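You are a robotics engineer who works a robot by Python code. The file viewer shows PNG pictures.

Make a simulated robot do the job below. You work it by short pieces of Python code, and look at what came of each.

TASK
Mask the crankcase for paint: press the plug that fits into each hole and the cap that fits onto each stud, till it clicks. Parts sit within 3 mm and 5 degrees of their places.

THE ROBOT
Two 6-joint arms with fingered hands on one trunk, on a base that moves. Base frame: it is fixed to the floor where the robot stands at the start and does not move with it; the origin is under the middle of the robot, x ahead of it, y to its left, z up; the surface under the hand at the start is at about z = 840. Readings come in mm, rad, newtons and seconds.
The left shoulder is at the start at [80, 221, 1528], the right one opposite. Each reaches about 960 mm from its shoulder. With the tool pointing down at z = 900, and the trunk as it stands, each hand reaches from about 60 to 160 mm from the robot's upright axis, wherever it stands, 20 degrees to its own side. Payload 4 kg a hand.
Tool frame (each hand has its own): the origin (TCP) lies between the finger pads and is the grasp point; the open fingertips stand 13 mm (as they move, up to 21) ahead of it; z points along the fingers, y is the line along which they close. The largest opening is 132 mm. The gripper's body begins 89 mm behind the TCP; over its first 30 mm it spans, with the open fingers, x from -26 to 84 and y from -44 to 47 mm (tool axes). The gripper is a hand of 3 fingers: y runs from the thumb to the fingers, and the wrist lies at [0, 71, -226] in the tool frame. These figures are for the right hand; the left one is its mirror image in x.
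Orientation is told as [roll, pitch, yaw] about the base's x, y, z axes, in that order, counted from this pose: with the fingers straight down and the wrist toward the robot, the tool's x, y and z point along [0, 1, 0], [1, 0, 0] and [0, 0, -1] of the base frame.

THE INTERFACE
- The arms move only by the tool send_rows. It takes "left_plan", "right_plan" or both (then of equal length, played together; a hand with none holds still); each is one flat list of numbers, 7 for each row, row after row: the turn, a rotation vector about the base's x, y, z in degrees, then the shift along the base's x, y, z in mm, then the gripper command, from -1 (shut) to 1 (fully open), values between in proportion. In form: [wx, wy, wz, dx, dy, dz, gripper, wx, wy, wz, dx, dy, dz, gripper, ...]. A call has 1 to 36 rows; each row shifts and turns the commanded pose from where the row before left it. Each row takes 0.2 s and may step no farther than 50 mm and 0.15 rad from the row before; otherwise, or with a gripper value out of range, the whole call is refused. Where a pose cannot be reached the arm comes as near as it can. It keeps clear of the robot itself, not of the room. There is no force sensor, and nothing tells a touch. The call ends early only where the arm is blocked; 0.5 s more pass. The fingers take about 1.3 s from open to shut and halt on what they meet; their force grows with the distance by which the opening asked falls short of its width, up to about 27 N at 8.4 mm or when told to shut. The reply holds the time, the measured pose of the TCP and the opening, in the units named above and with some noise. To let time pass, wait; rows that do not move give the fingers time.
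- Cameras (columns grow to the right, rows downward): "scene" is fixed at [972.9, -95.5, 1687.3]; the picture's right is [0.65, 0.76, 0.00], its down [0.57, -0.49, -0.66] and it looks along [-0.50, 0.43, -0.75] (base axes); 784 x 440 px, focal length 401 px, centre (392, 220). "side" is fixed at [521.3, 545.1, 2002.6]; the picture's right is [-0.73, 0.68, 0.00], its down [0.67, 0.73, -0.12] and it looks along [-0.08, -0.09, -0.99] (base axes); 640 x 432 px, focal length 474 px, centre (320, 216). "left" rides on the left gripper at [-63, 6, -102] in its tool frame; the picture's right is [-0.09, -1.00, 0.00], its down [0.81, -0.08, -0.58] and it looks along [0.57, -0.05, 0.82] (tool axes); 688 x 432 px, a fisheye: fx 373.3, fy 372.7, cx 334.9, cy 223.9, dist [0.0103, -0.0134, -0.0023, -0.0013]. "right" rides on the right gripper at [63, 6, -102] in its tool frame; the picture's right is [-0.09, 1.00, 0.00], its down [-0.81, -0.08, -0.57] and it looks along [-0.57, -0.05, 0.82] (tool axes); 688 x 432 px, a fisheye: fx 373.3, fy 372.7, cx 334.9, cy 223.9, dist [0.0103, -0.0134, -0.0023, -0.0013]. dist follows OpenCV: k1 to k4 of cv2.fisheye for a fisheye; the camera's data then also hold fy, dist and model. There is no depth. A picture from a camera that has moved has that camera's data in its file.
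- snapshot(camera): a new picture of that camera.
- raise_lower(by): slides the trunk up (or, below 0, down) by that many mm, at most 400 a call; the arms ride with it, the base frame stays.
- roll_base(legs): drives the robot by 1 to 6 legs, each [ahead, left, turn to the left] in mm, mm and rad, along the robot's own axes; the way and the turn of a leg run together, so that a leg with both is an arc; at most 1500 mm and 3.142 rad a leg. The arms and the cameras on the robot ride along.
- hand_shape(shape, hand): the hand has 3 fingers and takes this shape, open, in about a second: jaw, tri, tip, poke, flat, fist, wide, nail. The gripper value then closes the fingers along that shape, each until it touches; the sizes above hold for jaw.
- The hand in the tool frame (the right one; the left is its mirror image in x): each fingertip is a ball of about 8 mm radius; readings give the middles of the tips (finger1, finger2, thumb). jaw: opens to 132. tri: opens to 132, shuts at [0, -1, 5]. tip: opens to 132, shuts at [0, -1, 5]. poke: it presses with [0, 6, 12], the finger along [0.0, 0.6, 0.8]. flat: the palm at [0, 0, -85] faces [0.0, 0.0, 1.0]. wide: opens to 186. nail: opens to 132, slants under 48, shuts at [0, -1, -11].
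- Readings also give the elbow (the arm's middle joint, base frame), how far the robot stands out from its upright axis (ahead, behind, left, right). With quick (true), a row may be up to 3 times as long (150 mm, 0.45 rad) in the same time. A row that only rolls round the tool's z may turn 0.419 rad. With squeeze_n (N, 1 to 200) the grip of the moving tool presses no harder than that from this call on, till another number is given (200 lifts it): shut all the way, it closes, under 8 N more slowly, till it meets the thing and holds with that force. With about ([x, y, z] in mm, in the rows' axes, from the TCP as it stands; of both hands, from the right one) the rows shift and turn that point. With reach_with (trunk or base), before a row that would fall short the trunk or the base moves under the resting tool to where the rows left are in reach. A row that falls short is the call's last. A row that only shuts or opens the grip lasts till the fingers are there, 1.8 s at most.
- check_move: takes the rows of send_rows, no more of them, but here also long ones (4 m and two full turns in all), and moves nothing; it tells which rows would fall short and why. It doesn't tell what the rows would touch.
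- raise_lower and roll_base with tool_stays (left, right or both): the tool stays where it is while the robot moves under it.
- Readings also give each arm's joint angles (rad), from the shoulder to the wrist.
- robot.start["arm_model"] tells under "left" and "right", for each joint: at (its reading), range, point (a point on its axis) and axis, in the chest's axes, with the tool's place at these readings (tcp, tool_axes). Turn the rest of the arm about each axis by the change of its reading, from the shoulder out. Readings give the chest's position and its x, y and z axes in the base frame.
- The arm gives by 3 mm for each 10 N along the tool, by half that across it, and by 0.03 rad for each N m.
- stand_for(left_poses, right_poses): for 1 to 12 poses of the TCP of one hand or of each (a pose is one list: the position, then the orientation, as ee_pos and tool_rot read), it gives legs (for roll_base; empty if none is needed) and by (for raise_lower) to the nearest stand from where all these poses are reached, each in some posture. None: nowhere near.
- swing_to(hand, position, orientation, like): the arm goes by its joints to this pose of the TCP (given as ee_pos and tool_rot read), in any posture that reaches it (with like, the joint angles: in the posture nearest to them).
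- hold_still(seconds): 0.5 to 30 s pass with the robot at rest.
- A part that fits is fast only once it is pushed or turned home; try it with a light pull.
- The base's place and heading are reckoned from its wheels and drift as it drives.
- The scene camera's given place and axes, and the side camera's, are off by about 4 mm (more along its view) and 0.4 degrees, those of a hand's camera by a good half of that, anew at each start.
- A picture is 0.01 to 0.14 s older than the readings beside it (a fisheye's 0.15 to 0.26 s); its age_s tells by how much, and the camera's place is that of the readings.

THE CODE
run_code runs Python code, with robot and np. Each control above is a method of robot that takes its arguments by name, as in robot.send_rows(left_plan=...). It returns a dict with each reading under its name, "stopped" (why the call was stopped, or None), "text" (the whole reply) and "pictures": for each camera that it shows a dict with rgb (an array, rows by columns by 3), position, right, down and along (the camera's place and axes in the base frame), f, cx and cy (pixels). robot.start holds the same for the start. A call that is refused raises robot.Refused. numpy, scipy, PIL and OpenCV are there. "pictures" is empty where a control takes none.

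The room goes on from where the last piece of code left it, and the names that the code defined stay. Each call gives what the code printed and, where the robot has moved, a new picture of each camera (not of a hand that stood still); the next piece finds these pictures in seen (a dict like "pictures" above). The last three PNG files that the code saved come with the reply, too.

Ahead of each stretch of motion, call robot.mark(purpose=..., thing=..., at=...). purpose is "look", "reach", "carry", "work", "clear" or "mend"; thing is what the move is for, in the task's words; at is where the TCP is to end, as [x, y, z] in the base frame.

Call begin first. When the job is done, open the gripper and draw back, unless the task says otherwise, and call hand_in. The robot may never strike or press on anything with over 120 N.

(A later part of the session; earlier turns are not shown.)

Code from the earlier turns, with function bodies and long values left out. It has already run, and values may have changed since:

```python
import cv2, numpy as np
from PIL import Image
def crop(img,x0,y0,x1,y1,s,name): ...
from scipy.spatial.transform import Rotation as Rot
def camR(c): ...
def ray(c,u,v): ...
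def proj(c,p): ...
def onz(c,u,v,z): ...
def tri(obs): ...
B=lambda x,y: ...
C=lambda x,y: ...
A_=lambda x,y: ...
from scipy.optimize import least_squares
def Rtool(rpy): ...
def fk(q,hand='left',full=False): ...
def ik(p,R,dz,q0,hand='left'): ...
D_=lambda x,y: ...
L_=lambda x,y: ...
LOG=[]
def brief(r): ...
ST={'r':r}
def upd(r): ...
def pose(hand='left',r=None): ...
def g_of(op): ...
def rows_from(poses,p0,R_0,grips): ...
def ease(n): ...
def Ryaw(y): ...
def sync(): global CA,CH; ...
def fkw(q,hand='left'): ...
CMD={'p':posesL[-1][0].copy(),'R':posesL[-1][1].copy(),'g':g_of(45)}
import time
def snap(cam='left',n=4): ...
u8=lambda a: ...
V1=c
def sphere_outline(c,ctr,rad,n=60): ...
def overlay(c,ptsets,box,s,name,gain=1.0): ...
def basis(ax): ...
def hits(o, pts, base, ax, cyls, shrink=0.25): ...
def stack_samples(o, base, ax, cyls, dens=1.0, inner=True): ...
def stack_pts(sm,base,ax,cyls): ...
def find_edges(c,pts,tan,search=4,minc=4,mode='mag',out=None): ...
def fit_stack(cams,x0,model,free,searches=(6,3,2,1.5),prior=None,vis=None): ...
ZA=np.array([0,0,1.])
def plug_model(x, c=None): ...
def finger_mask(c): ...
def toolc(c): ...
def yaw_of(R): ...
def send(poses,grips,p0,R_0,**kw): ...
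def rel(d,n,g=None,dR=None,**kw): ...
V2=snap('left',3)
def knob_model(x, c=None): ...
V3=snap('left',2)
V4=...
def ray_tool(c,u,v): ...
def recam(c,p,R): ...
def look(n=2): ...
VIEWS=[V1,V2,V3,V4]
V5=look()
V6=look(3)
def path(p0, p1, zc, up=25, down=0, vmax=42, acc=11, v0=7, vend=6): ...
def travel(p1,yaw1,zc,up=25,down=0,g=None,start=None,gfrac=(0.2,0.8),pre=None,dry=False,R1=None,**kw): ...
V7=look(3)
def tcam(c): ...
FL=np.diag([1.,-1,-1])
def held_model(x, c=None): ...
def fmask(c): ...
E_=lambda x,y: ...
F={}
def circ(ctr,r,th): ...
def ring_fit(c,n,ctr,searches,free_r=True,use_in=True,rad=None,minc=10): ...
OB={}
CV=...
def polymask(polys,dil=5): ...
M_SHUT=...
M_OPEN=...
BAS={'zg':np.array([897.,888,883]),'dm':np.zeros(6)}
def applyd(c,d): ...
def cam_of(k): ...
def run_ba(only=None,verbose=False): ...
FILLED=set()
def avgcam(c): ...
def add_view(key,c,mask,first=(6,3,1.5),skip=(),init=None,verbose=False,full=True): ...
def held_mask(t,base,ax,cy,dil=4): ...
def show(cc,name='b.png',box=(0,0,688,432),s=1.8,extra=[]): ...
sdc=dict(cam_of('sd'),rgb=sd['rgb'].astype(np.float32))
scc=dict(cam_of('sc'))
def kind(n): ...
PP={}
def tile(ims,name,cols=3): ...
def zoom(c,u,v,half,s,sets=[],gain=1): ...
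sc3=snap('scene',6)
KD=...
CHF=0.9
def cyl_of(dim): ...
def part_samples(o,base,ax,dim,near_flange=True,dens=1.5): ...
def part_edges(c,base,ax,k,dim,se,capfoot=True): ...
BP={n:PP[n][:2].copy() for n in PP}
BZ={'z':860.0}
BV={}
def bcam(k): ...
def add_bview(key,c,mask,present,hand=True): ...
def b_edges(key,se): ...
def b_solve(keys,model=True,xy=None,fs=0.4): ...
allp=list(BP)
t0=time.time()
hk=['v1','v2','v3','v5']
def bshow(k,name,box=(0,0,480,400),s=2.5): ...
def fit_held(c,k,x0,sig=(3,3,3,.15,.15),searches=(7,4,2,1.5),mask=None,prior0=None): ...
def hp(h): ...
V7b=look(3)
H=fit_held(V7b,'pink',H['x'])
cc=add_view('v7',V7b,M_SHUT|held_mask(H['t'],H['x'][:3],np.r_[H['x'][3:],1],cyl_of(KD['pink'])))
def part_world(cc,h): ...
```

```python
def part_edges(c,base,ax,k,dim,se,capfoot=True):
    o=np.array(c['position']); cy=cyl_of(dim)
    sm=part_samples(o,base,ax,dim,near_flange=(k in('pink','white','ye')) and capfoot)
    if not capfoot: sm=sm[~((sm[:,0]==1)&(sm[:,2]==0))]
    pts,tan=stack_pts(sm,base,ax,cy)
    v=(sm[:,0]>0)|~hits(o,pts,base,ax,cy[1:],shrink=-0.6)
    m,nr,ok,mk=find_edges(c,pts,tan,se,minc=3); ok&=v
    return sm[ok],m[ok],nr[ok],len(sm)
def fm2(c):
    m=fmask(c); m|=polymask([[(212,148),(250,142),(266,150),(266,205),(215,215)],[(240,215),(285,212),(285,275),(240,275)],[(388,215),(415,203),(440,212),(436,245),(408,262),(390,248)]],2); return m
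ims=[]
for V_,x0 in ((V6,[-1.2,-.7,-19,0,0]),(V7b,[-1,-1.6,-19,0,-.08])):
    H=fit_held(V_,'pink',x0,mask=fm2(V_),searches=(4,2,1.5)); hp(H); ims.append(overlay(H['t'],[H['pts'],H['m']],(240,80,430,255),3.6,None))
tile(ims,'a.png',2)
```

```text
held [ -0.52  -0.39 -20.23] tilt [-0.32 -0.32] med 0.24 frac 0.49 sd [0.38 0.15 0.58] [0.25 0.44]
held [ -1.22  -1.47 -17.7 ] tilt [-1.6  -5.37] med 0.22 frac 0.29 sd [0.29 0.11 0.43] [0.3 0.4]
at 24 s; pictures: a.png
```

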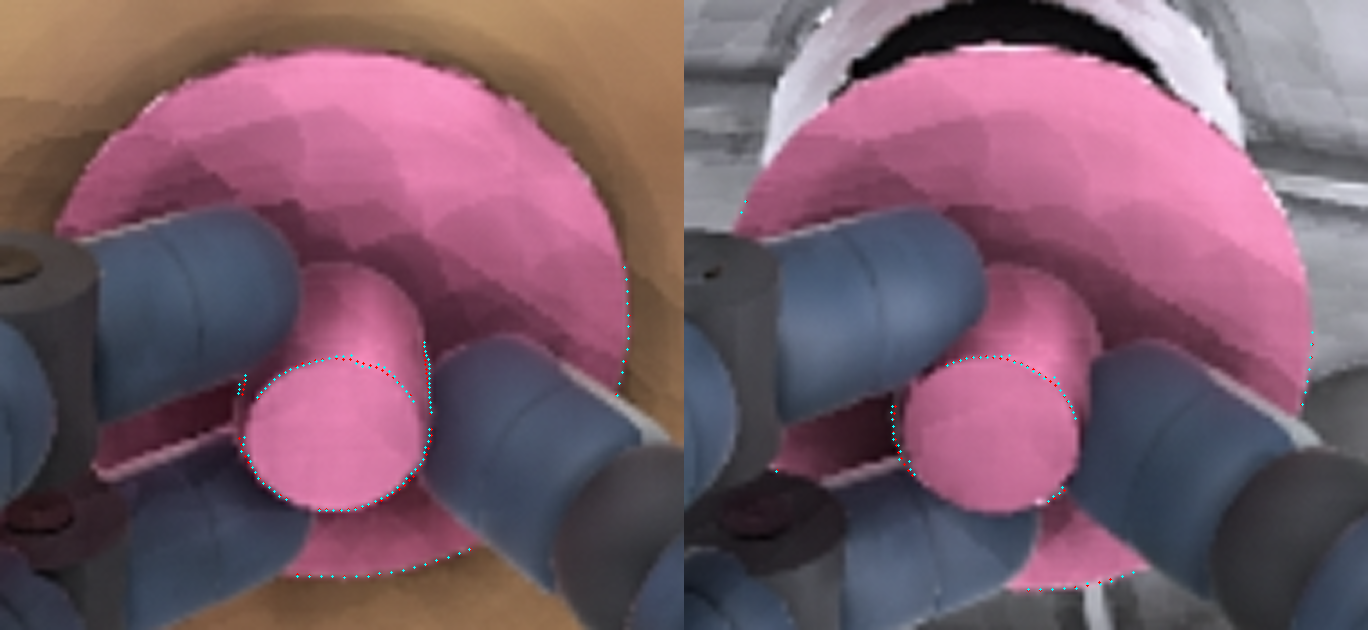

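```python
def minrot(a,b):
    v=np.cross(a,b); s=np.linalg.norm(v)
    return np.eye(3) if s<1e-9 else Rot.from_rotvec(v/s*np.arctan2(s,a@b)).as_matrix()
def align_move(cc,h,target,tiltgain=1.0):
    p,R=toolc(cc); w,ax=part_world(cc,h)
    dR=Rot.from_rotvec(Rot.from_matrix(minrot(ax,ZA)).as_rotvec()*tiltgain).as_matrix()
    return np.array(target)-dR@(w-p)-p,dR
def look(n=2,wait=0.45):
    time.sleep(wait)
    c=snap('left',n); c['rd']=pose(); c['tips']=np.array(ST['r']['left_fingertips']); c['rs']=None
    VIEWS.append(c); return c
H['x']=np.array([-1.6,-1.55,-17.3,np.radians(-1.5),np.radians(-5.2)])
d,dR=align_move(cam_of('v7'),H,F['Hpink']+[0,0,19]); print(d,np.degrees(Rot.from_matrix(dR).as_rotvec()))
r=rel(d,5,dR=dR); brief(r)
V8a=look(1,0); V8=look(3)
print(V8a['position'],V8['position'],np.abs(V8a['rgb']-V8['rgb']).mean())
H2=fit_held(V8,'pink',H['x'],mask=fm2(V8),searches=(4,2,1.5)); hp(H2)
hm=held_mask(H2['t'],H2['x'][:3],np.r_[H2['x'][3:],1],cyl_of(KD['pink']))
cc=add_view('v8',V8,M_SHUT|hm,verbose=True); print(part_world(cc,H2),F['Hpink'],toolc(cc)[0])
cc=add_view('v8a',V8a,M_SHUT|hm,full=False); print(toolc(cc)[0]); CV.pop('v8a'); [OB.pop(k) for k in list(OB) if k[0]=='v8a']
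show(cam_of('v8'),extra=[proj(H2['t'],H2['pts'])])
```

```text
[  3.16   2.99 -40.22] [-5.58 -0.88  0.  ]
t 25.1 stopped None L [329.9, 735.2, 930.4] [-0.025, -0.098, -1.173] open 7.8 tips [[-11.4, 14.5, 4.8], [12.3, 6.4, 3.7], [0.2, -9.4, 3.3]]
[ 272.4  716.  1033.3] [ 272.4  716.  1033.3] 3.413748
held [ -0.93  -1.45 -18.12] tilt [-1.83 -4.52] med 0.27 frac 0.28 sd [0.44 0.15 0.66] [0.32 0.46]
   Hwhite [-0.04  0.04] 0.99 0.31
   Hy1 [0.52 0.05] 0.43 0.33
   L1 [-0.22 -0.02] 1.0 0.31
   L2 [ 0.07 -0.05] 1.0 0.26
   L3 [-0.19 -0.23] 0.52 0.24
   L4 [-0.08  0.04] 0.78 0.32
   Sd [0.25 0.08] 1.0 0.18
v8 n 7 d [-0.25 -1.15  1.28  3.69  2.24 -1.53] zg [899.08 891.68 887.09]
(array([329.49, 731.51, 913.62]), array([-0.01,  0.01,  1.  ])) [327.04 731.23 892.22] [329.6  734.87 931.5 ]
v8a n 7 d [-0.24 -1.13  1.27  3.61  2.26 -1.55] zg [899.08 891.68 887.09]
[329.6  734.87 931.48]
at 25 s; pictures: scene, left, side, b.png
```

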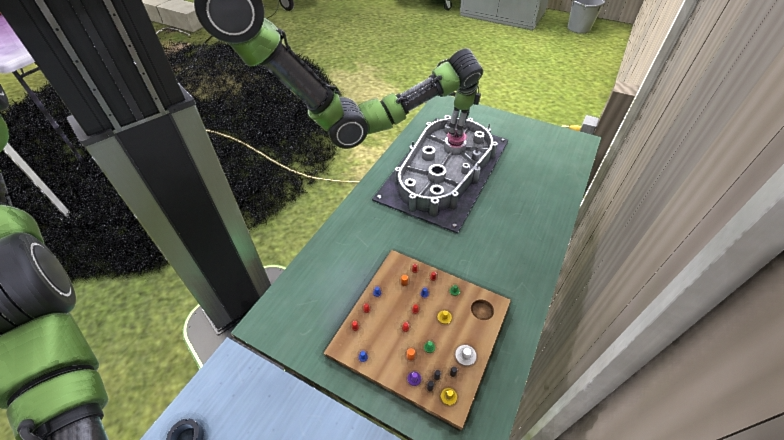

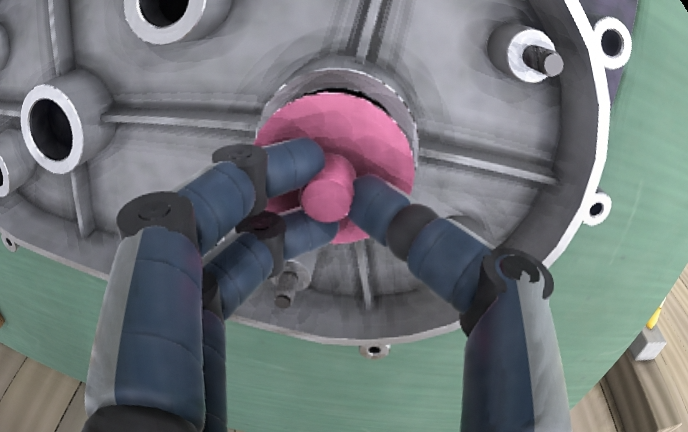

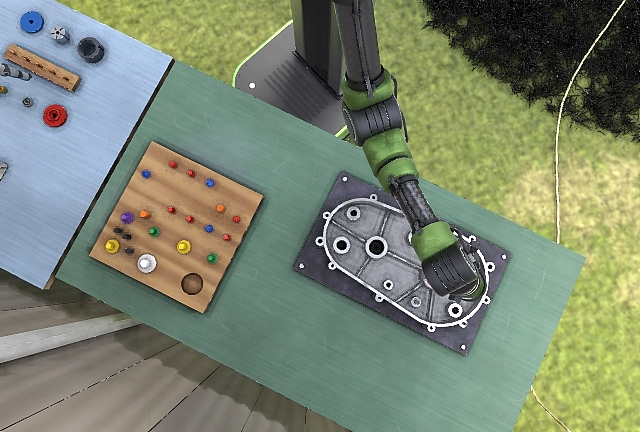

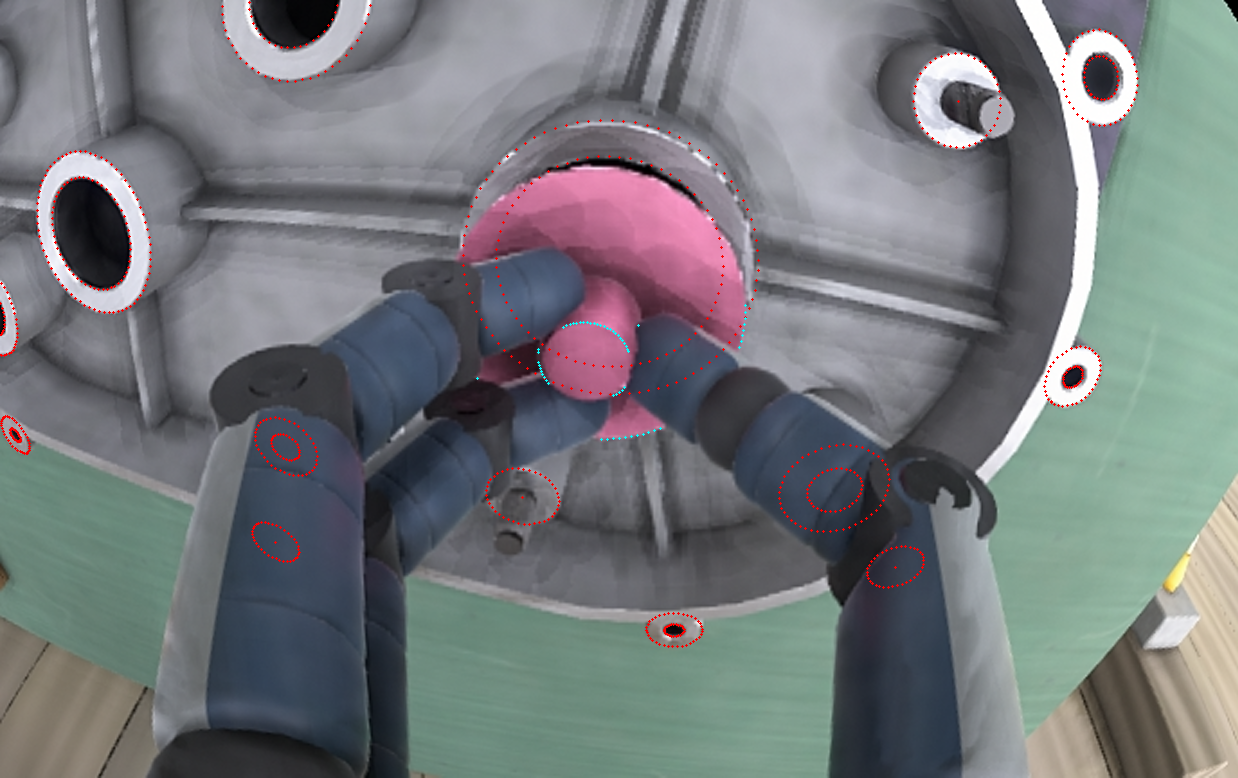

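```python
r=upd(robot.hold_still(seconds=0.5)); brief(r)
V9=look(3,0)
H2=fit_held(V9,'pink',H['x'],mask=fm2(V9),searches=(4,2,1.5)); hp(H2)
cc=add_view('v9',V9,M_SHUT|hm,full=False); print(toolc(cc)[0],toolc(cam_of('v8'))[0],toolc(V9)[0],toolc(V8)[0])
CV.pop('v8'); [OB.pop(k) for k in list(OB) if k[0]=='v8']; run_ba(verbose=5); cc=cam_of('v9')
print(part_world(cc,H2),part_world(cc,H),F['Hpink'])
```

```text
t 25.6 stopped None L [329.9, 735.0, 930.2] [-0.025, -0.098, -1.173] open 7.8 tips [[-11.4, 14.5, 4.8], [12.3, 6.4, 3.7], [0.2, -9.4, 3.3]]
held [ -0.89  -1.49 -18.2 ] tilt [-1.86 -4.35] med 0.25 frac 0.28 sd [0.46 0.15 0.68] [0.32 0.48]
v9 n 7 d [-0.41 -1.02 -0.05  2.09  2.07 -1.58] zg [899.08 891.68 887.09]
[329.49 734.44 929.93] [329.6  734.87 931.5 ] [330.62 735.42 930.08] [330.6  735.68 930.26]
sd (20, np.float64(0.4)) [ 1.12  0.42 -1.3   0.17 -0.74  1.42]
sc (18, np.float64(0.58)) [ 2.35 -0.54 -1.02  0.33  1.99 -0.87]
lf (12, np.float64(0.24)) [ 0.37  0.33 -0.03 -0.45  0.9  -1.68]
v7 (8, np.float64(0.34)) [-0.86 -0.05  0.02  1.6   1.26 -1.98]
v9 (7, np.float64(0.31)) [-0.24 -0.93  0.61  2.06  1.95 -1.65]
zg [899.89 892.5  887.92] dm [-0.62  0.25 -0.24  1.64 -0.62  1.36]
(array([329.64, 731.07, 912.65]), array([-0.01,  0.01,  1.  ])) (array([329.  , 730.83, 913.57]), array([-0.,  0.,  1.])) [327.2  731.28 893.04]
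at 26 s; pictures: scene, side
```

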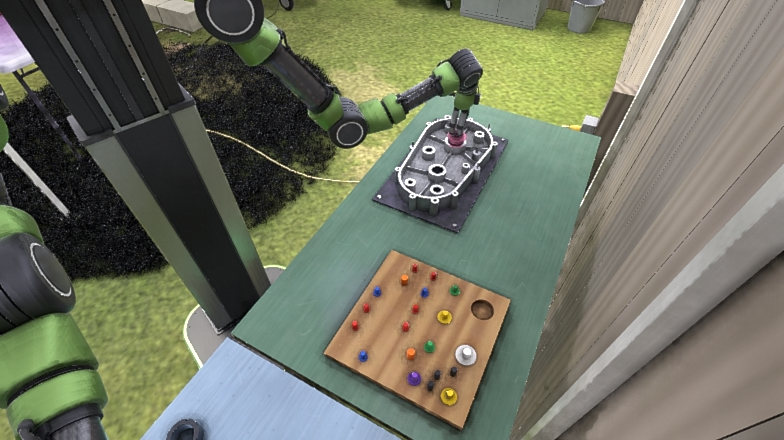

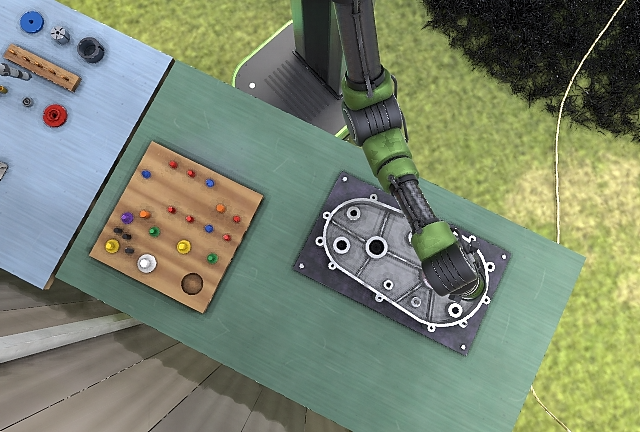

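```python
def rows_list(steps,g=None,**kw):
    g=CMD['g'] if g is None else g
    LP=[]
    for s_ in steps:
        s_=list(map(float,s_))
        if len(s_)==3: s_=[0,0,0]+s_+[g]
        elif len(s_)==6: s_=s_+[g]
        LP+=s_; g=s_[-1]
    r=upd(robot.send_rows(left_plan=LP,**kw)); CMD['g']=g; LOG.append((np.array(LP).reshape(-1,7),r['left_ee_pos'],r['left_tool_rot'])); return r
KEYN={'i':10}
def case_look(k,x0,target,verbose=False,full=True,n=2,**kw):
    c=look(n,0); KEYN['i']+=1; key='v%d'%KEYN['i']
    h=fit_held(c,k,x0,mask=fm2(c),**kw); hp(h)
    hm=held_mask(h['t'],h['x'][:3],np.r_[h['x'][3:],1],cyl_of(KD[k]))
    cc=add_view(key,c,M_SHUT|hm,verbose=verbose,full=full)
    w,ax=part_world(cc,h); print('tool',toolc(cc)[0],'part-target',w-F[target],'lean',np.degrees(ax[:2]))
    return cc,h
robot.mark(purpose="carry",thing="pink plug",at=[328,735,913])
z0=pose()[0][2]
r=rows_list([[-1.5,0.3,-1.5],[-0.6,0.1,-3],[0,0,-4],[0,0,-4],[0,0,-2.5],[0,0,-1],[0,0,0]]); brief(r); print('went',pose()[0][2]-z0,'of -16')
cc,H3=case_look('pink',H2['x'],'Hpink',searches=(4,2,1.5))
crop(u8(cc['rgb']),220,50,450,280,5,'a.png')
```

```text
t 27.0 stopped None L [328.9, 736.1, 915.6] [-0.025, -0.098, -1.173] open 7.7 tips [[-11.4, 14.5, 4.8], [12.3, 6.4, 3.7], [0.2, -8.4, 2.6]]
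went -14.600000000000023 of -16
held [ -0.85  -1.73 -18.21] tilt [-1.38 -4.83] med 0.17 frac 0.24 sd [0.33 0.13 0.53] [0.29 0.48]
v11 n 7 d [-0.59 -0.89  0.66  2.    1.7  -1.33] zg [899.44 892.06 887.28]
tool [328.13 735.33 915.94] part-target [0.96 0.26 5.42] lean [-0.08  0.53]
at 27 s; pictures: scene, left, side, a.png
```

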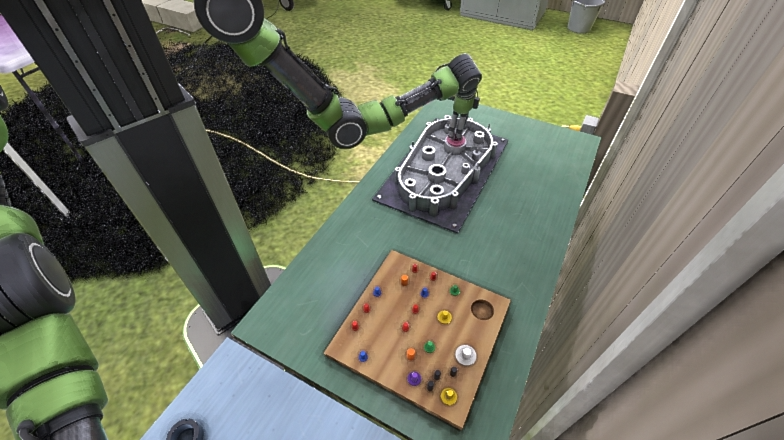

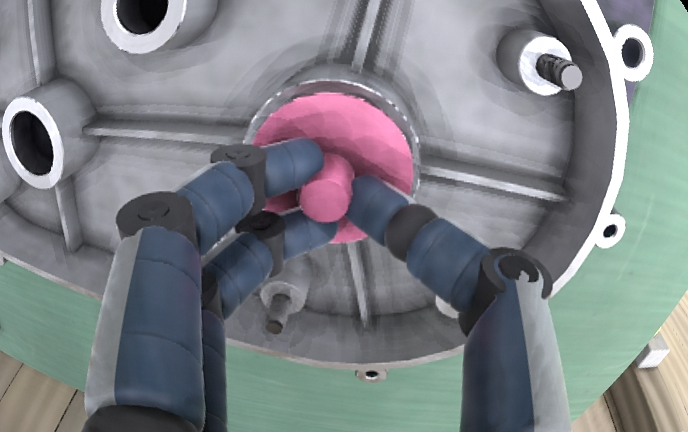

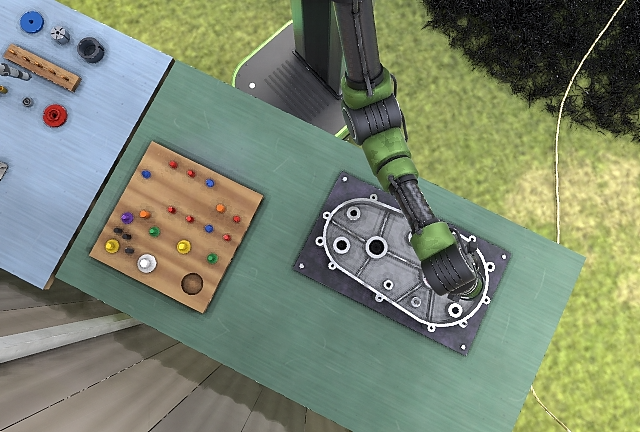

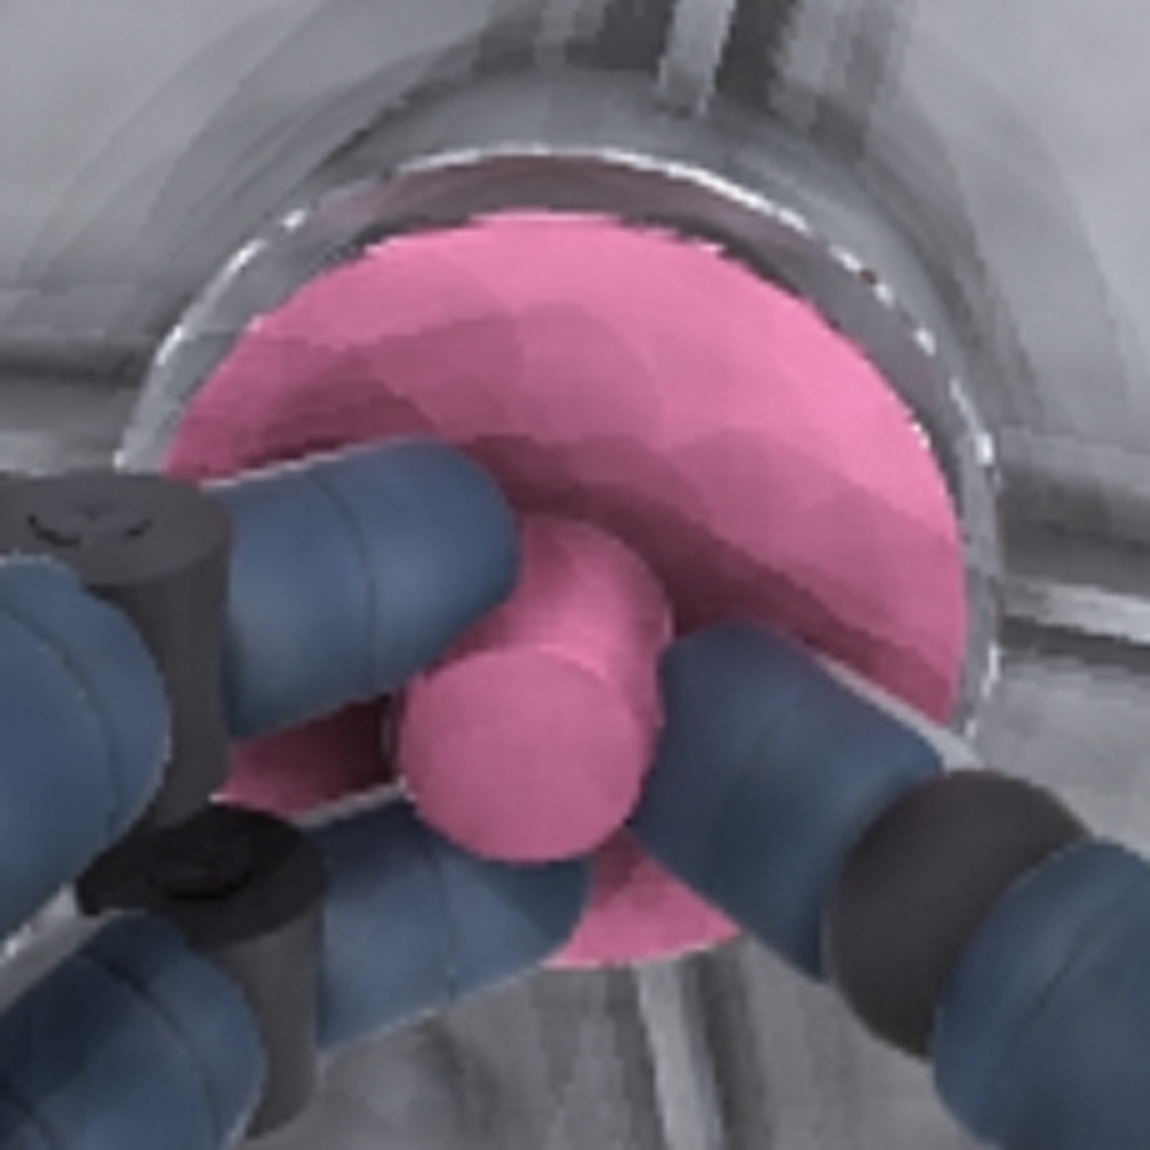

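```python
robot.mark(purpose="work",thing="pink plug",at=[328,735,911])
z1=pose()[0][2]
r=rows_list([[0,0,-2.5],[0,0,-2.5],[0,0,0]]); brief(r); print('went',pose()[0][2]-z1,'of -5')
cc,H4=case_look('pink',H3['x'],'Hpink',searches=(4,2,1.5),full=False)
r=rows_list([[0,0,-2.5],[0,0,-2.5],[0,0,0]]); brief(r); print('went',pose()[0][2]-z1,'of -10')
cc,H4=case_look('pink',H4['x'],'Hpink',searches=(4,2,1.5),full=False)
crop(u8(cc['rgb']),220,50,450,280,5,'a.png')
```

```text
t 27.8 stopped None L [328.1, 733.9, 914.2] [-0.021, -0.093, -1.173] open 7.7 tips [[-11.4, 14.5, 4.8], [12.3, 6.4, 3.7], [0.2, -8.4, 2.6]]
went -1.3999999999999773 of -5
held [ -0.14  -1.4  -18.54] tilt [-2.63 -5.83] med 0.36 frac 0.20 sd [0.5  0.18 0.76] [0.35 0.57]
v12 n 7 d [ 0.47  0.17  0.02  1.67  1.75 -0.86] zg [899.44 892.06 887.28]
tool [328.33 734.88 914.36] part-target [1.73 0.43 3.44] lean [-0.93 -1.09]
t 28.6 stopped None L [328.0, 734.0, 913.9] [-0.017, -0.091, -1.171] open 8.0 tips [[-11.4, 14.5, 4.8], [12.3, 6.4, 3.7], [0.3, -8.8, 2.0]]
went -1.7000000000000455 of -10
held [ -1.15  -2.08 -17.09] tilt [-1.59 -4.84] med 0.40 frac 0.23 sd [0.36 0.12 0.53] [0.43 0.48]
v13 n 7 d [ 0.08  0.1  -0.93  2.22  2.05 -2.33] zg [899.44 892.06 887.28]
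tool [328.23 734.71 913.79] part-target [ 0.98 -0.53  4.38] lean [-0.49 -0.13]
at 29 s; pictures: scene, side, a.png
```

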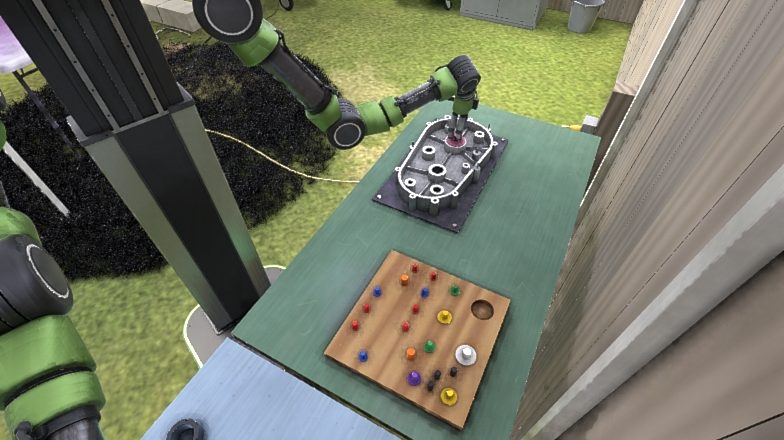

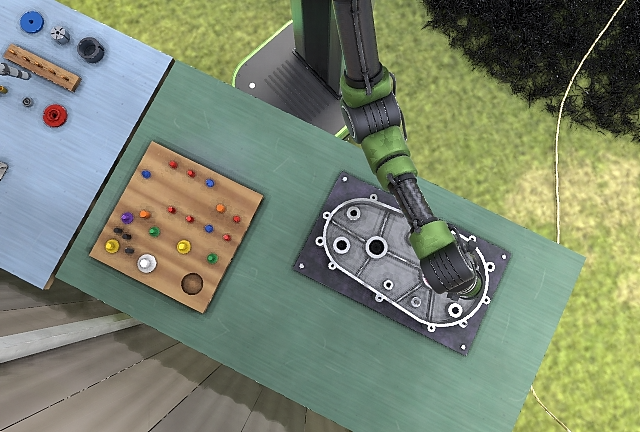

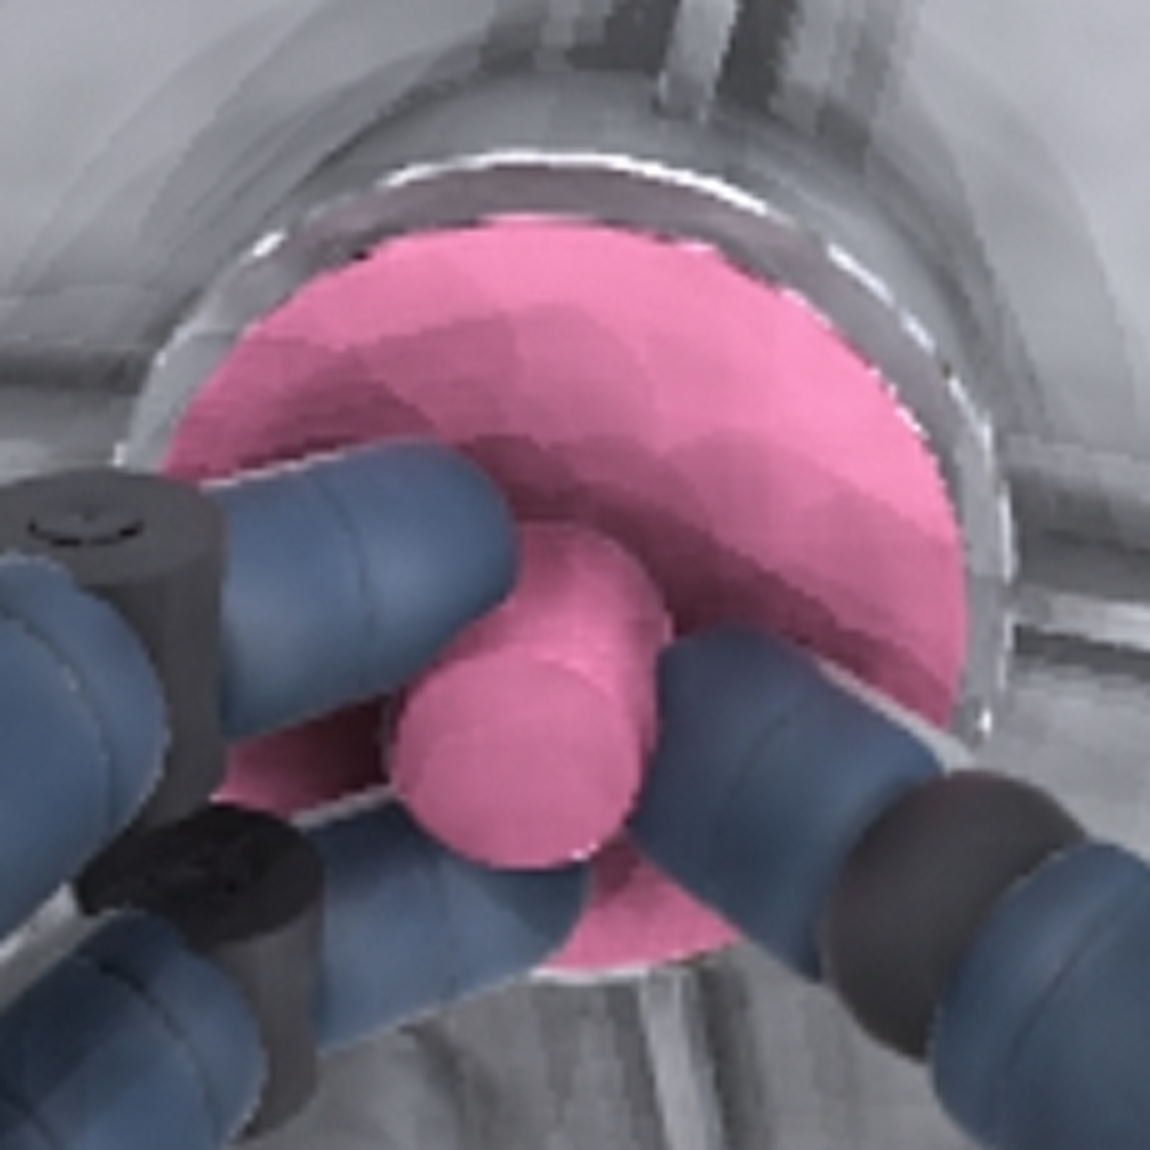

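```python
r=rows_list([[0,0,4],[0,0,4],[0,0,3],[0,0,2.5],[0,0,0]]); brief(r); print('cmd z',z1-1.4-10+13.5,'is',pose()[0][2])
cc,H5=case_look('pink',H4['x'],'Hpink',searches=(4,2,1.5),full=False)
crop(u8(cc['rgb']),220,50,450,280,5,'a.png')
```

```text
t 29.7 stopped None L [328.1, 733.9, 914.7] [-0.024, -0.1, -1.172] open 7.7 tips [[-11.4, 14.5, 4.8], [12.3, 6.4, 3.7], [0.1, -8.8, 2.4]]
cmd z 917.7 is 914.7
held [  1.06  -1.   -20.44] tilt [-3.49 -6.99] med 0.29 frac 0.26 sd [0.33 0.12 0.49] [0.32 0.44]
v14 n 7 d [ 0.18 -0.1   0.51  2.44  1.53 -1.64] zg [899.44 892.06 887.28]
tool [328.31 734.74 914.45] part-target [2.69 0.87 1.58] lean [-1.27 -2.24]
at 30 s; pictures: scene, side, a.png
```

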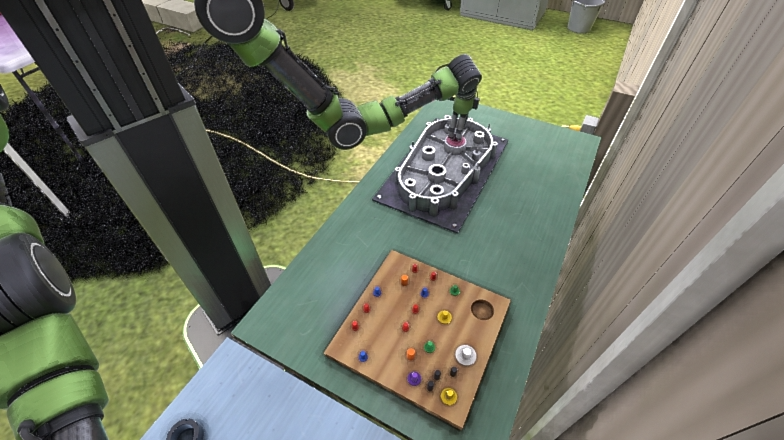

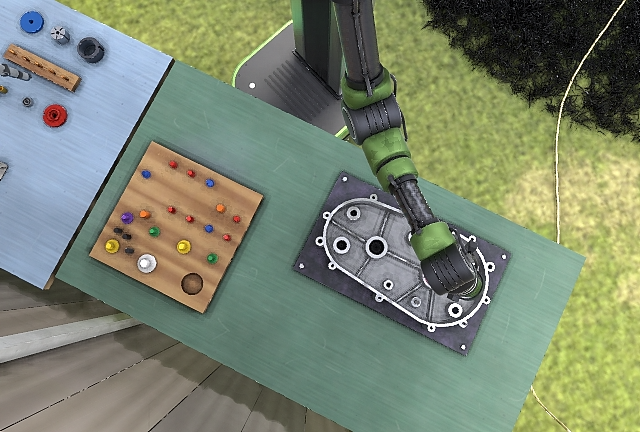

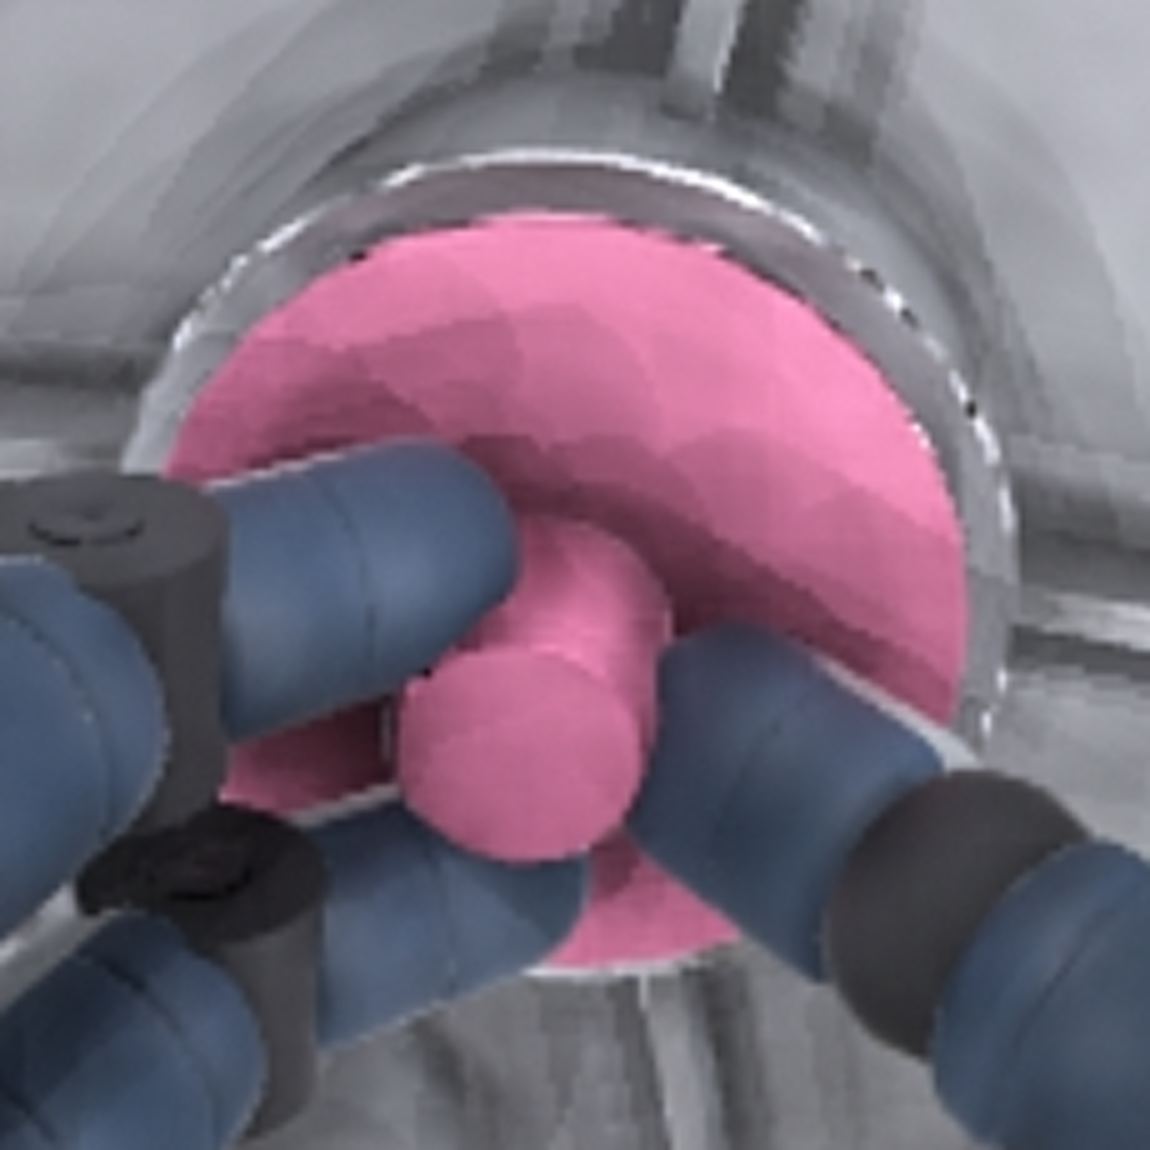

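```python
robot.mark(purpose="clear",thing="pink plug",at=[328,734,918])
r=rows_list([[0,0,0,0,0,0,g_of(32)]]); brief(r)
def seat_check(k,target,verbose=True):
    c=look(2,0); KEYN['i']+=1; key='v%d'%KEYN['i']; FILLED.add(target)
    PLACED[target]=k
    t=avgcam(c); m=M_OPEN|fmask(c)
    for tg,kk in PLACED.items():
        base=F[tg]+[0,0,SEAT.get(kk,3)]
        if (base-t['position'])@t['along']>30: m=m|held_mask(t,base,ZA,cyl_of(KD[kk]),3)
    cc=add_view(key,c,m); cc=dict(cc,mask=M_OPEN*0|fmask(c))
    x=np.r_[F[target]+[0,0,SEAT.get(k,3)],0,0]; x0=x.copy(); cy=cyl_of(KD[k])
    for se in (5,3,1.5):
        sm,m_,nr,N=part_edges(cc,x[:3],np.r_[x[3:],1],k,KD[k],se,capfoot=k in('pink','white','ye'))
        def f(y): return np.r_[((proj(cc,stack_pts(sm,y[:3],np.r_[y[3:],1],cy)[0])-m_)*nr).sum(1),(y[:2]-x0[:2])*2,y[3:]*10]
        res=least_squares(f,x,loss='cauchy',f_scale=.5); x=res.x
    print('seated',k,target,'offset',x[:3]-F[target],'lean',np.degrees(x[3:]),'med %.2f'%np.median(np.abs(res.fun)),len(sm),N)
    return cc,stack_pts(sm,x[:3],np.r_[x[3:],1],cy)[0]
PLACED={}; SEAT={}
cc,pts=seat_check('pink','Hpink')
show(cc,'a.png',box=(200,50,470,280),s=4.5,extra=[pts])
SHD=np.array([162.,195])
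def Rgrip(yaw,a=(-0.01,-0.08,1)):
    R=Ryaw(yaw); v=R@FL@np.array(a); return minrot(v/np.linalg.norm(v),ZA)@R
def finger_balls(op):
    yt=op/2+8; out=[]
    for t in np.linspace(0,1,5):
        for sx in (-12,12): out+=[(sx+1.2,yt+12*t,9-17.5*t,8+1.5*t),(sx+1.2,yt+12+8*t,-8.5-33*t,9.5)]
        out+=[(1.2,-yt-1.5-16*t,8-16*t,8+1.5*t),(1.2,-yt-17.5-20*t,-8-28*t,9.5)]
    return np.array(out)
def clearance(ctr,yaw,obst,ops=(4,16,28),gz=19):
    R=Rgrip(yaw); p=np.array(ctr)-R@FL@np.array([1.2,-2,-gz]); best=(99,None)
    Bl=np.vstack([finger_balls(o) for o in ops]); W=p+Bl[:,:3]@R.T
    for nm,x,y,r_,top in obst:
        dr=np.maximum(np.hypot(W[:,0]-x,W[:,1]-y)-r_,0); dz=np.maximum(W[:,2]-top,0); d=(np.hypot(dr,dz)-Bl[:,3]).min()
        if d<best[0]: best=(round(d,1),nm)
    return best
def dirn(p): return np.degrees(np.arctan2(p[1]-SHD[1],p[0]-SHD[0]))
def b_obst(left,me): return [(n,*BP[n],KD[kind(n)][1],BZ['z']+KD[kind(n)][2]) for n in left if n!=me]
ONB=[n for n in BP if n!='pink']
for n in ONB:
    print(n,BP[n],round(dirn(BP[n])),[clearance([*BP[n],BZ['z']+(4 if kind(n) in('or','blk') else 0)],dirn(BP[n])+ry,b_obst(ONB,n)) for ry in (-160,-150,-140,-130,-120)])
```

```text
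t 31.4 stopped None L [328.3, 735.6, 918.5] [-0.024, -0.095, -1.174] open 32.7 tips [[-11.9, 24.0, 4.8], [12.3, 24.7, 5.3], [0.0, -24.3, 4.1]]
v15 n 8 d [-0.65  0.18  0.19  0.72  1.58 -0.87] zg [899.86 892.56 887.81]
seated pink Hpink offset [ 0.03 -0.18  4.32] lean [-0.57  0.09] med 0.43 193 244
red1 [584.99 314.39] 16 [(np.float64(0.5), 'red2'), (np.float64(7.4), 'red2'), (np.float64(5.5), 'or1'), (np.float64(1.7), 'or1'), (np.float64(-0.6), 'or1')]
red2 [632.69 331.71] 16 [(np.float64(8.0), 'red1'), (np.float64(7.8), 'red1'), (np.float64(9.3), 'red1'), (np.float64(10.6), 'blue1'), (np.float64(7.7), 'blue1')]
red3 [668.73 238.5 ] 5 [(np.float64(8.9), 'ye1'), (np.float64(6.9), 'ye1'), (np.float64(8.8), 'ye1'), (np.float64(14.0), 'ye1'), (np.float64(11.3), 'red4')]
red4 [686.77 191.73] 0 [(np.float64(9.5), 'gr2'), (np.float64(15.1), 'gr2'), (np.float64(22.4), 'gr2'), (np.float64(29.6), 'red3'), (np.float64(24.7), 'red3')]
red5 [593.58 155.85] -5 [(np.float64(24.4), 'blue2'), (np.float64(23.7), 'red6'), (np.float64(21.4), 'red6'), (np.float64(18.6), 'red6'), (np.float64(14.6), 'red6')]
red6 [610.98 109.54] -11 [(np.float64(22.4), 'red5'), (np.float64(24.4), 'red5'), (np.float64(26.1), 'red5'), (np.float64(28.2), 'red5'), (np.float64(29.1), 'red5')]
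blue1 [650.69 285.29] 10 [(np.float64(8.2), 'or1'), (np.float64(7.8), 'or1'), (np.float64(9.5), 'or1'), (np.float64(11.8), 'gr1'), (np.float64(9.5), 'red3')]
blue2 [575.24 202.85] 1 [(np.float64(25.4), 'red5'), (np.float64(23.3), 'red5'), (np.float64(20.9), 'red5'), (np.float64(14.2), 'or1'), (np.float64(8.4), 'or1')]
blue3 [676.21  80.45] -13 [(np.float64(26.9), 'red6'), (np.float64(29.3), 'red6'), (np.float64(32.9), 'red6'), (np.float64(32.4), 'or2'), (np.float64(29.1), 'or2')]
or1 [596.89 270.19] 10 [(np.float64(4.8), 'blue1'), (np.float64(10.5), 'blue1'), (np.float64(14.8), 'red2'), (np.float64(12.9), 'red2'), (np.float64(12.4), 'red1')]
or2 [740.58 158.7 ] -4 [(np.float64(8.6), 'blk2'), (np.float64(13.2), 'blk2'), (np.float64(12.5), 'gr2'), (np.float64(6.4), 'gr2'), (np.float64(0.2), 'gr2')]
blk1 [824.86 198.26] 0 [(np.float64(-4.5), 'blk2'), (np.float64(-6.7), 'blk2'), (np.float64(-6.2), 'blk2'), (np.float64(-3.1), 'blk2'), (np.float64(0.7), 'blk2')]
blk2 [807.64 168.5 ] -2 [(np.float64(1.2), 'blk3'), (np.float64(-0.5), 'blk3'), (np.float64(-2.6), 'blk3'), (np.float64(-7.1), 'blk1'), (np.float64(-8.8), 'blk1')]
blk3 [813.93 142.88] -5 [(np.float64(-7.1), 'ye2'), (np.float64(-7.5), 'ye2'), (np.float64(-6.0), 'ye2'), (np.float64(-2.7), 'pur'), (np.float64(-2.2), 'pur')]
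gr1 [692.23 344.48] 16 [(np.float64(16.4), 'red2'), (np.float64(17.6), 'red2'), (np.float64(20.5), 'red2'), (np.float64(24.2), 'red2'), (np.float64(26.9), 'blue1')]
gr2 [753.04 201.13] 1 [(np.float64(6.0), 'or2'), (np.float64(1.6), 'or2'), (np.float64(-1.5), 'or2'), (np.float64(-2.4), 'or2'), (np.float64(-1.0), 'or2')]
ye1 [724.4 276.9] 8 [(np.float64(24.4), 'red3'), (np.float64(25.2), 'red3'), (np.float64(23.1), 'red3'), (np.float64(22.6), 'red3'), (np.float64(23.8), 'red3')]
ye2 [850.59 159.06] -3 [(np.float64(-0.1), 'blk3'), (np.float64(1.2), 'blk3'), (np.float64(-2.4), 'blk3'), (np.float64(-3.9), 'blk3'), (np.float64(-2.6), 'blk3')]
pur [780.14 130.81] -6 [(np.float64(-9.1), 'blk3'), (np.float64(-9.1), 'blk3'), (np.float64(-6.3), 'blk3'), (np.float64(-6.9), 'blk2'), (np.float64(-8.9), 'blk2')]
white [815.98 246.97] 5 [(np.float64(20.8), 'blk1'), (np.float64(17.9), 'blk1'), (np.float64(13.7), 'blk1'), (np.float64(9.4), 'blk1'), (np.float64(5.8), 'blk1')]
at 31 s; pictures: scene, left, side, a.png
```

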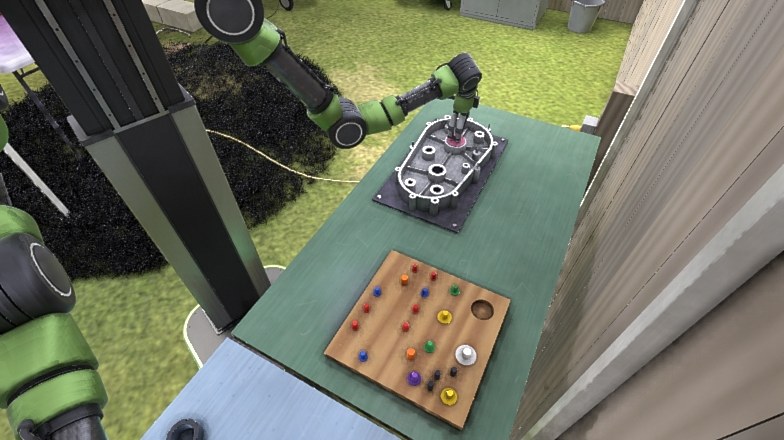

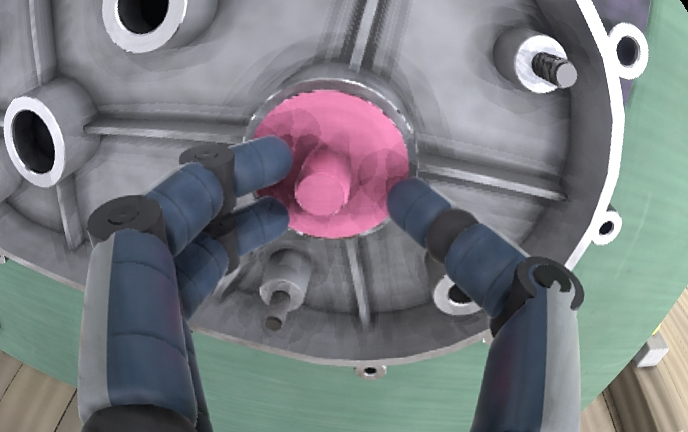

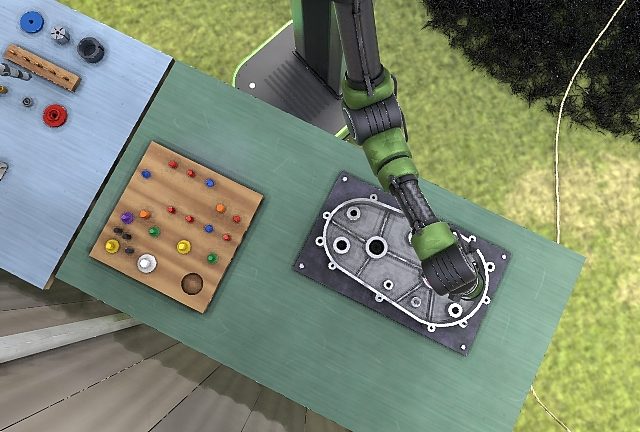

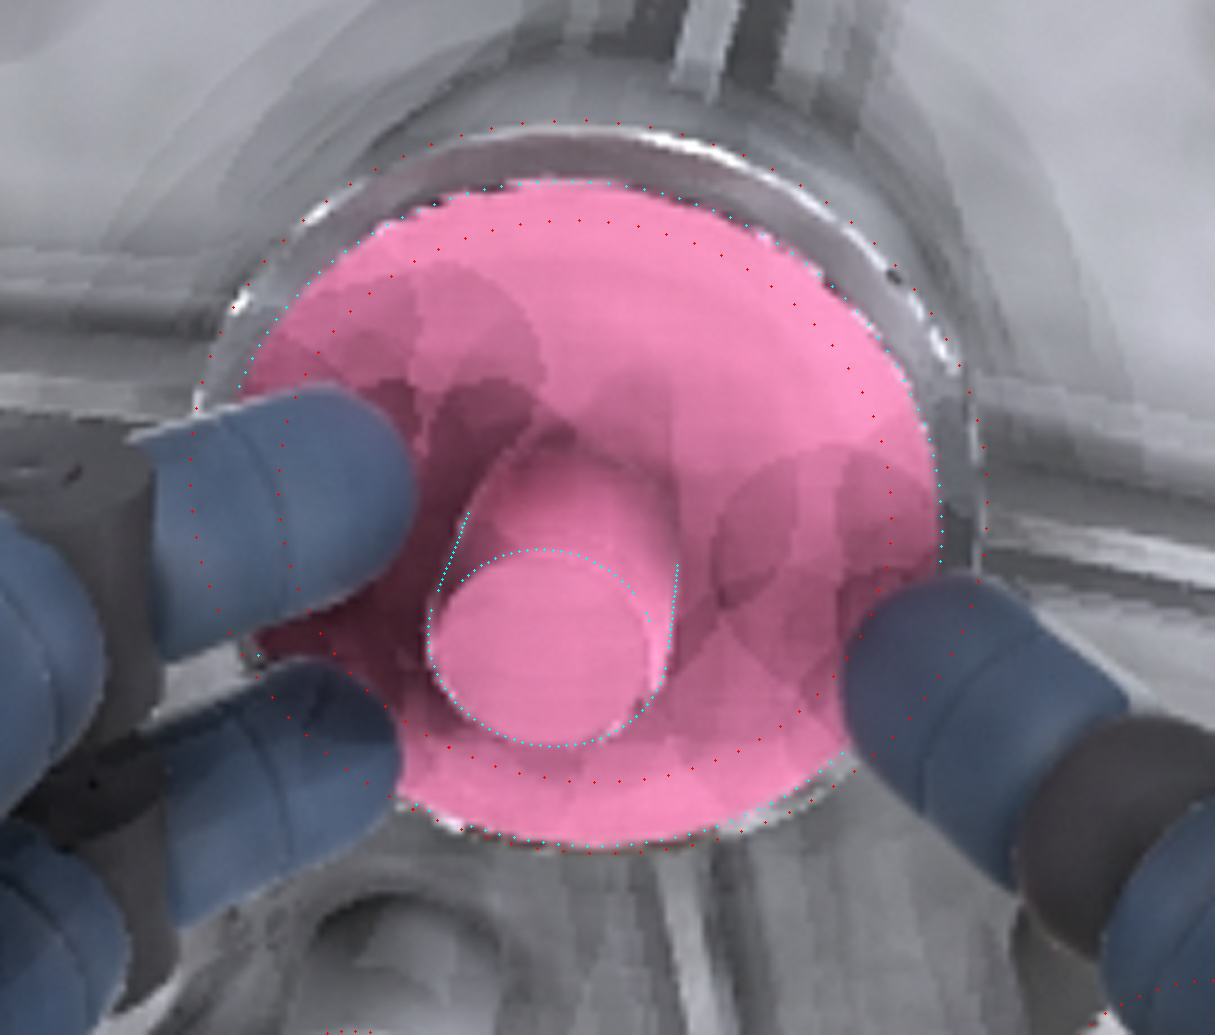

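```python
def travel(p1,R1,zc,up=25,down=0,g=None,gfrac=(0.2,0.8),dry=False,**kw):
    p0,R_0=pose()
    w=Rot.from_matrix(R1@R_0.T).as_rotvec(); vm=46
    while True:
        pts,h=path(p0,p1,zc,up,down,vmax=vm,vend=4,acc=12,**kw)
        if np.linalg.norm(w)*np.max(np.diff(np.r_[0,h]))<0.14: break
        vm-=3
    pts=np.vstack([pts,pts[-1]]); h=np.r_[h,1]
    g0=CMD['g']; g=g0 if g is None else g
    poses=[(p,Rot.from_rotvec(w*hi).as_matrix()@R_0) for p,hi in zip(pts,h)]
    gr=[g0+(g-g0)*np.clip((hi-gfrac[0])/(gfrac[1]-gfrac[0]),0,1) for hi in h]
    LP=rows_from(poses,p0,R_0,gr)
    ck=robot.check_move(left_plan=LP)['text']
    if dry or not ck.startswith('every'):
        print(ck); print(pts)
        if not dry: raise RuntimeError('not in reach')
        return
    r=send(poses,gr,p0,R_0); print('rows',len(poses),'arrived off by',pose()[0]-p1,r['stopped'])
    return r
NAME={'white':'white plug','ye':'yellow plug','gr':'green plug','blue':'blue plug','red':'red plug','or':'orange cap','blk':'black cap','pink':'pink plug'}
JOB={}
def grip_loc(k):
    # where the part's base point is to lie in the hand's picture frame
    yb={'white':-1.8,'or':-2.0}.get(k,-2.7); gz={'or':21.5,'blk':21.5}.get(k,19.3)
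    return np.array([1.3,yb+0.08*(gz-9),-gz])
def reach(n,ry=-140,op=30,hover=23,gz=None):
    k=kind(n); yaw=dirn(BP[n])+ry; R=Rgrip(yaw); loc=grip_loc(k)
    if gz: loc=loc+np.array([0,0.08,-1])*(gz+loc[2])
    JOB.clear(); JOB.update(n=n,k=k,R=R,loc=loc)
    pg=np.r_[BP[n],BZ['z']]-R@FL@loc
    robot.mark(purpose="reach",thing=NAME[k],at=np.round(pg,0).tolist())
    travel(pg+[0.8,0.4,hover],R,max(pose()[0][2]+38,960),up=22,down=6,g=g_of(op))
    return board_look()
def board_look(model=False,shut=False):
    n=JOB['n']; c=look(2,0); KEYN['i']+=1; key='b%d'%KEYN['i']
    add_bview(key,c,(M_SHUT if shut else M_OPEN)|fmask(c),[m for m in ONB if not(shut and m==n)])
    for se,fs in ((7,2),(3,.6),(1.5,.4)):
        b_edges(key,se); e=b_solve([key],model=False,xy={m:(0.8 if m==n else 0.4) for m in BV[key]['obs']} if se<7 else None,fs=fs)
    cc=bcam(key); p,R=toolc(cc); JOB['key']=key
    print(key,'d',BV[key]['d'],'med %.2f'%e,list(BV[key]['obs']),'part in hand frame',FL@R.T@(np.r_[BP[n],BZ['z']]-p))
    return cc
def descend():
    n=JOB['n']; cc=bcam(JOB['key']); p,R=toolc(cc); assert n in BV[JOB['key']]['obs']
    d=np.r_[BP[n],BZ['z']]-JOB['R']@FL@JOB['loc']-p; dR=JOB['R']@R.T; w=np.degrees(Rot.from_matrix(dR).as_rotvec())
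    print('descend',d,w)
    fx=[0.6,0.4,0,0,0]; fz=[0.13,0.3,0.32,0.19,0.06]
    r=rows_list([[*(w*a),d[0]*a,d[1]*a,d[2]*b] for a,b in zip(fx,fz)]+[[0,0,0]]); return r
reach('white',-145)
bshow(JOB['key'],'a.png',(0,0,520,400),2.3)
```

```text
rows 22 arrived off by [-2.51  0.47 -0.54] None
b16 d [-0.68 -0.41  0.86  1.65  0.24 -2.  ] med 0.19 ['red4', 'blue3', 'or2', 'blk1', 'gr2', 'ye2', 'white'] part in hand frame [  3.29   3.19 -42.35]
at 37 s; pictures: scene, left, side, a.png
```

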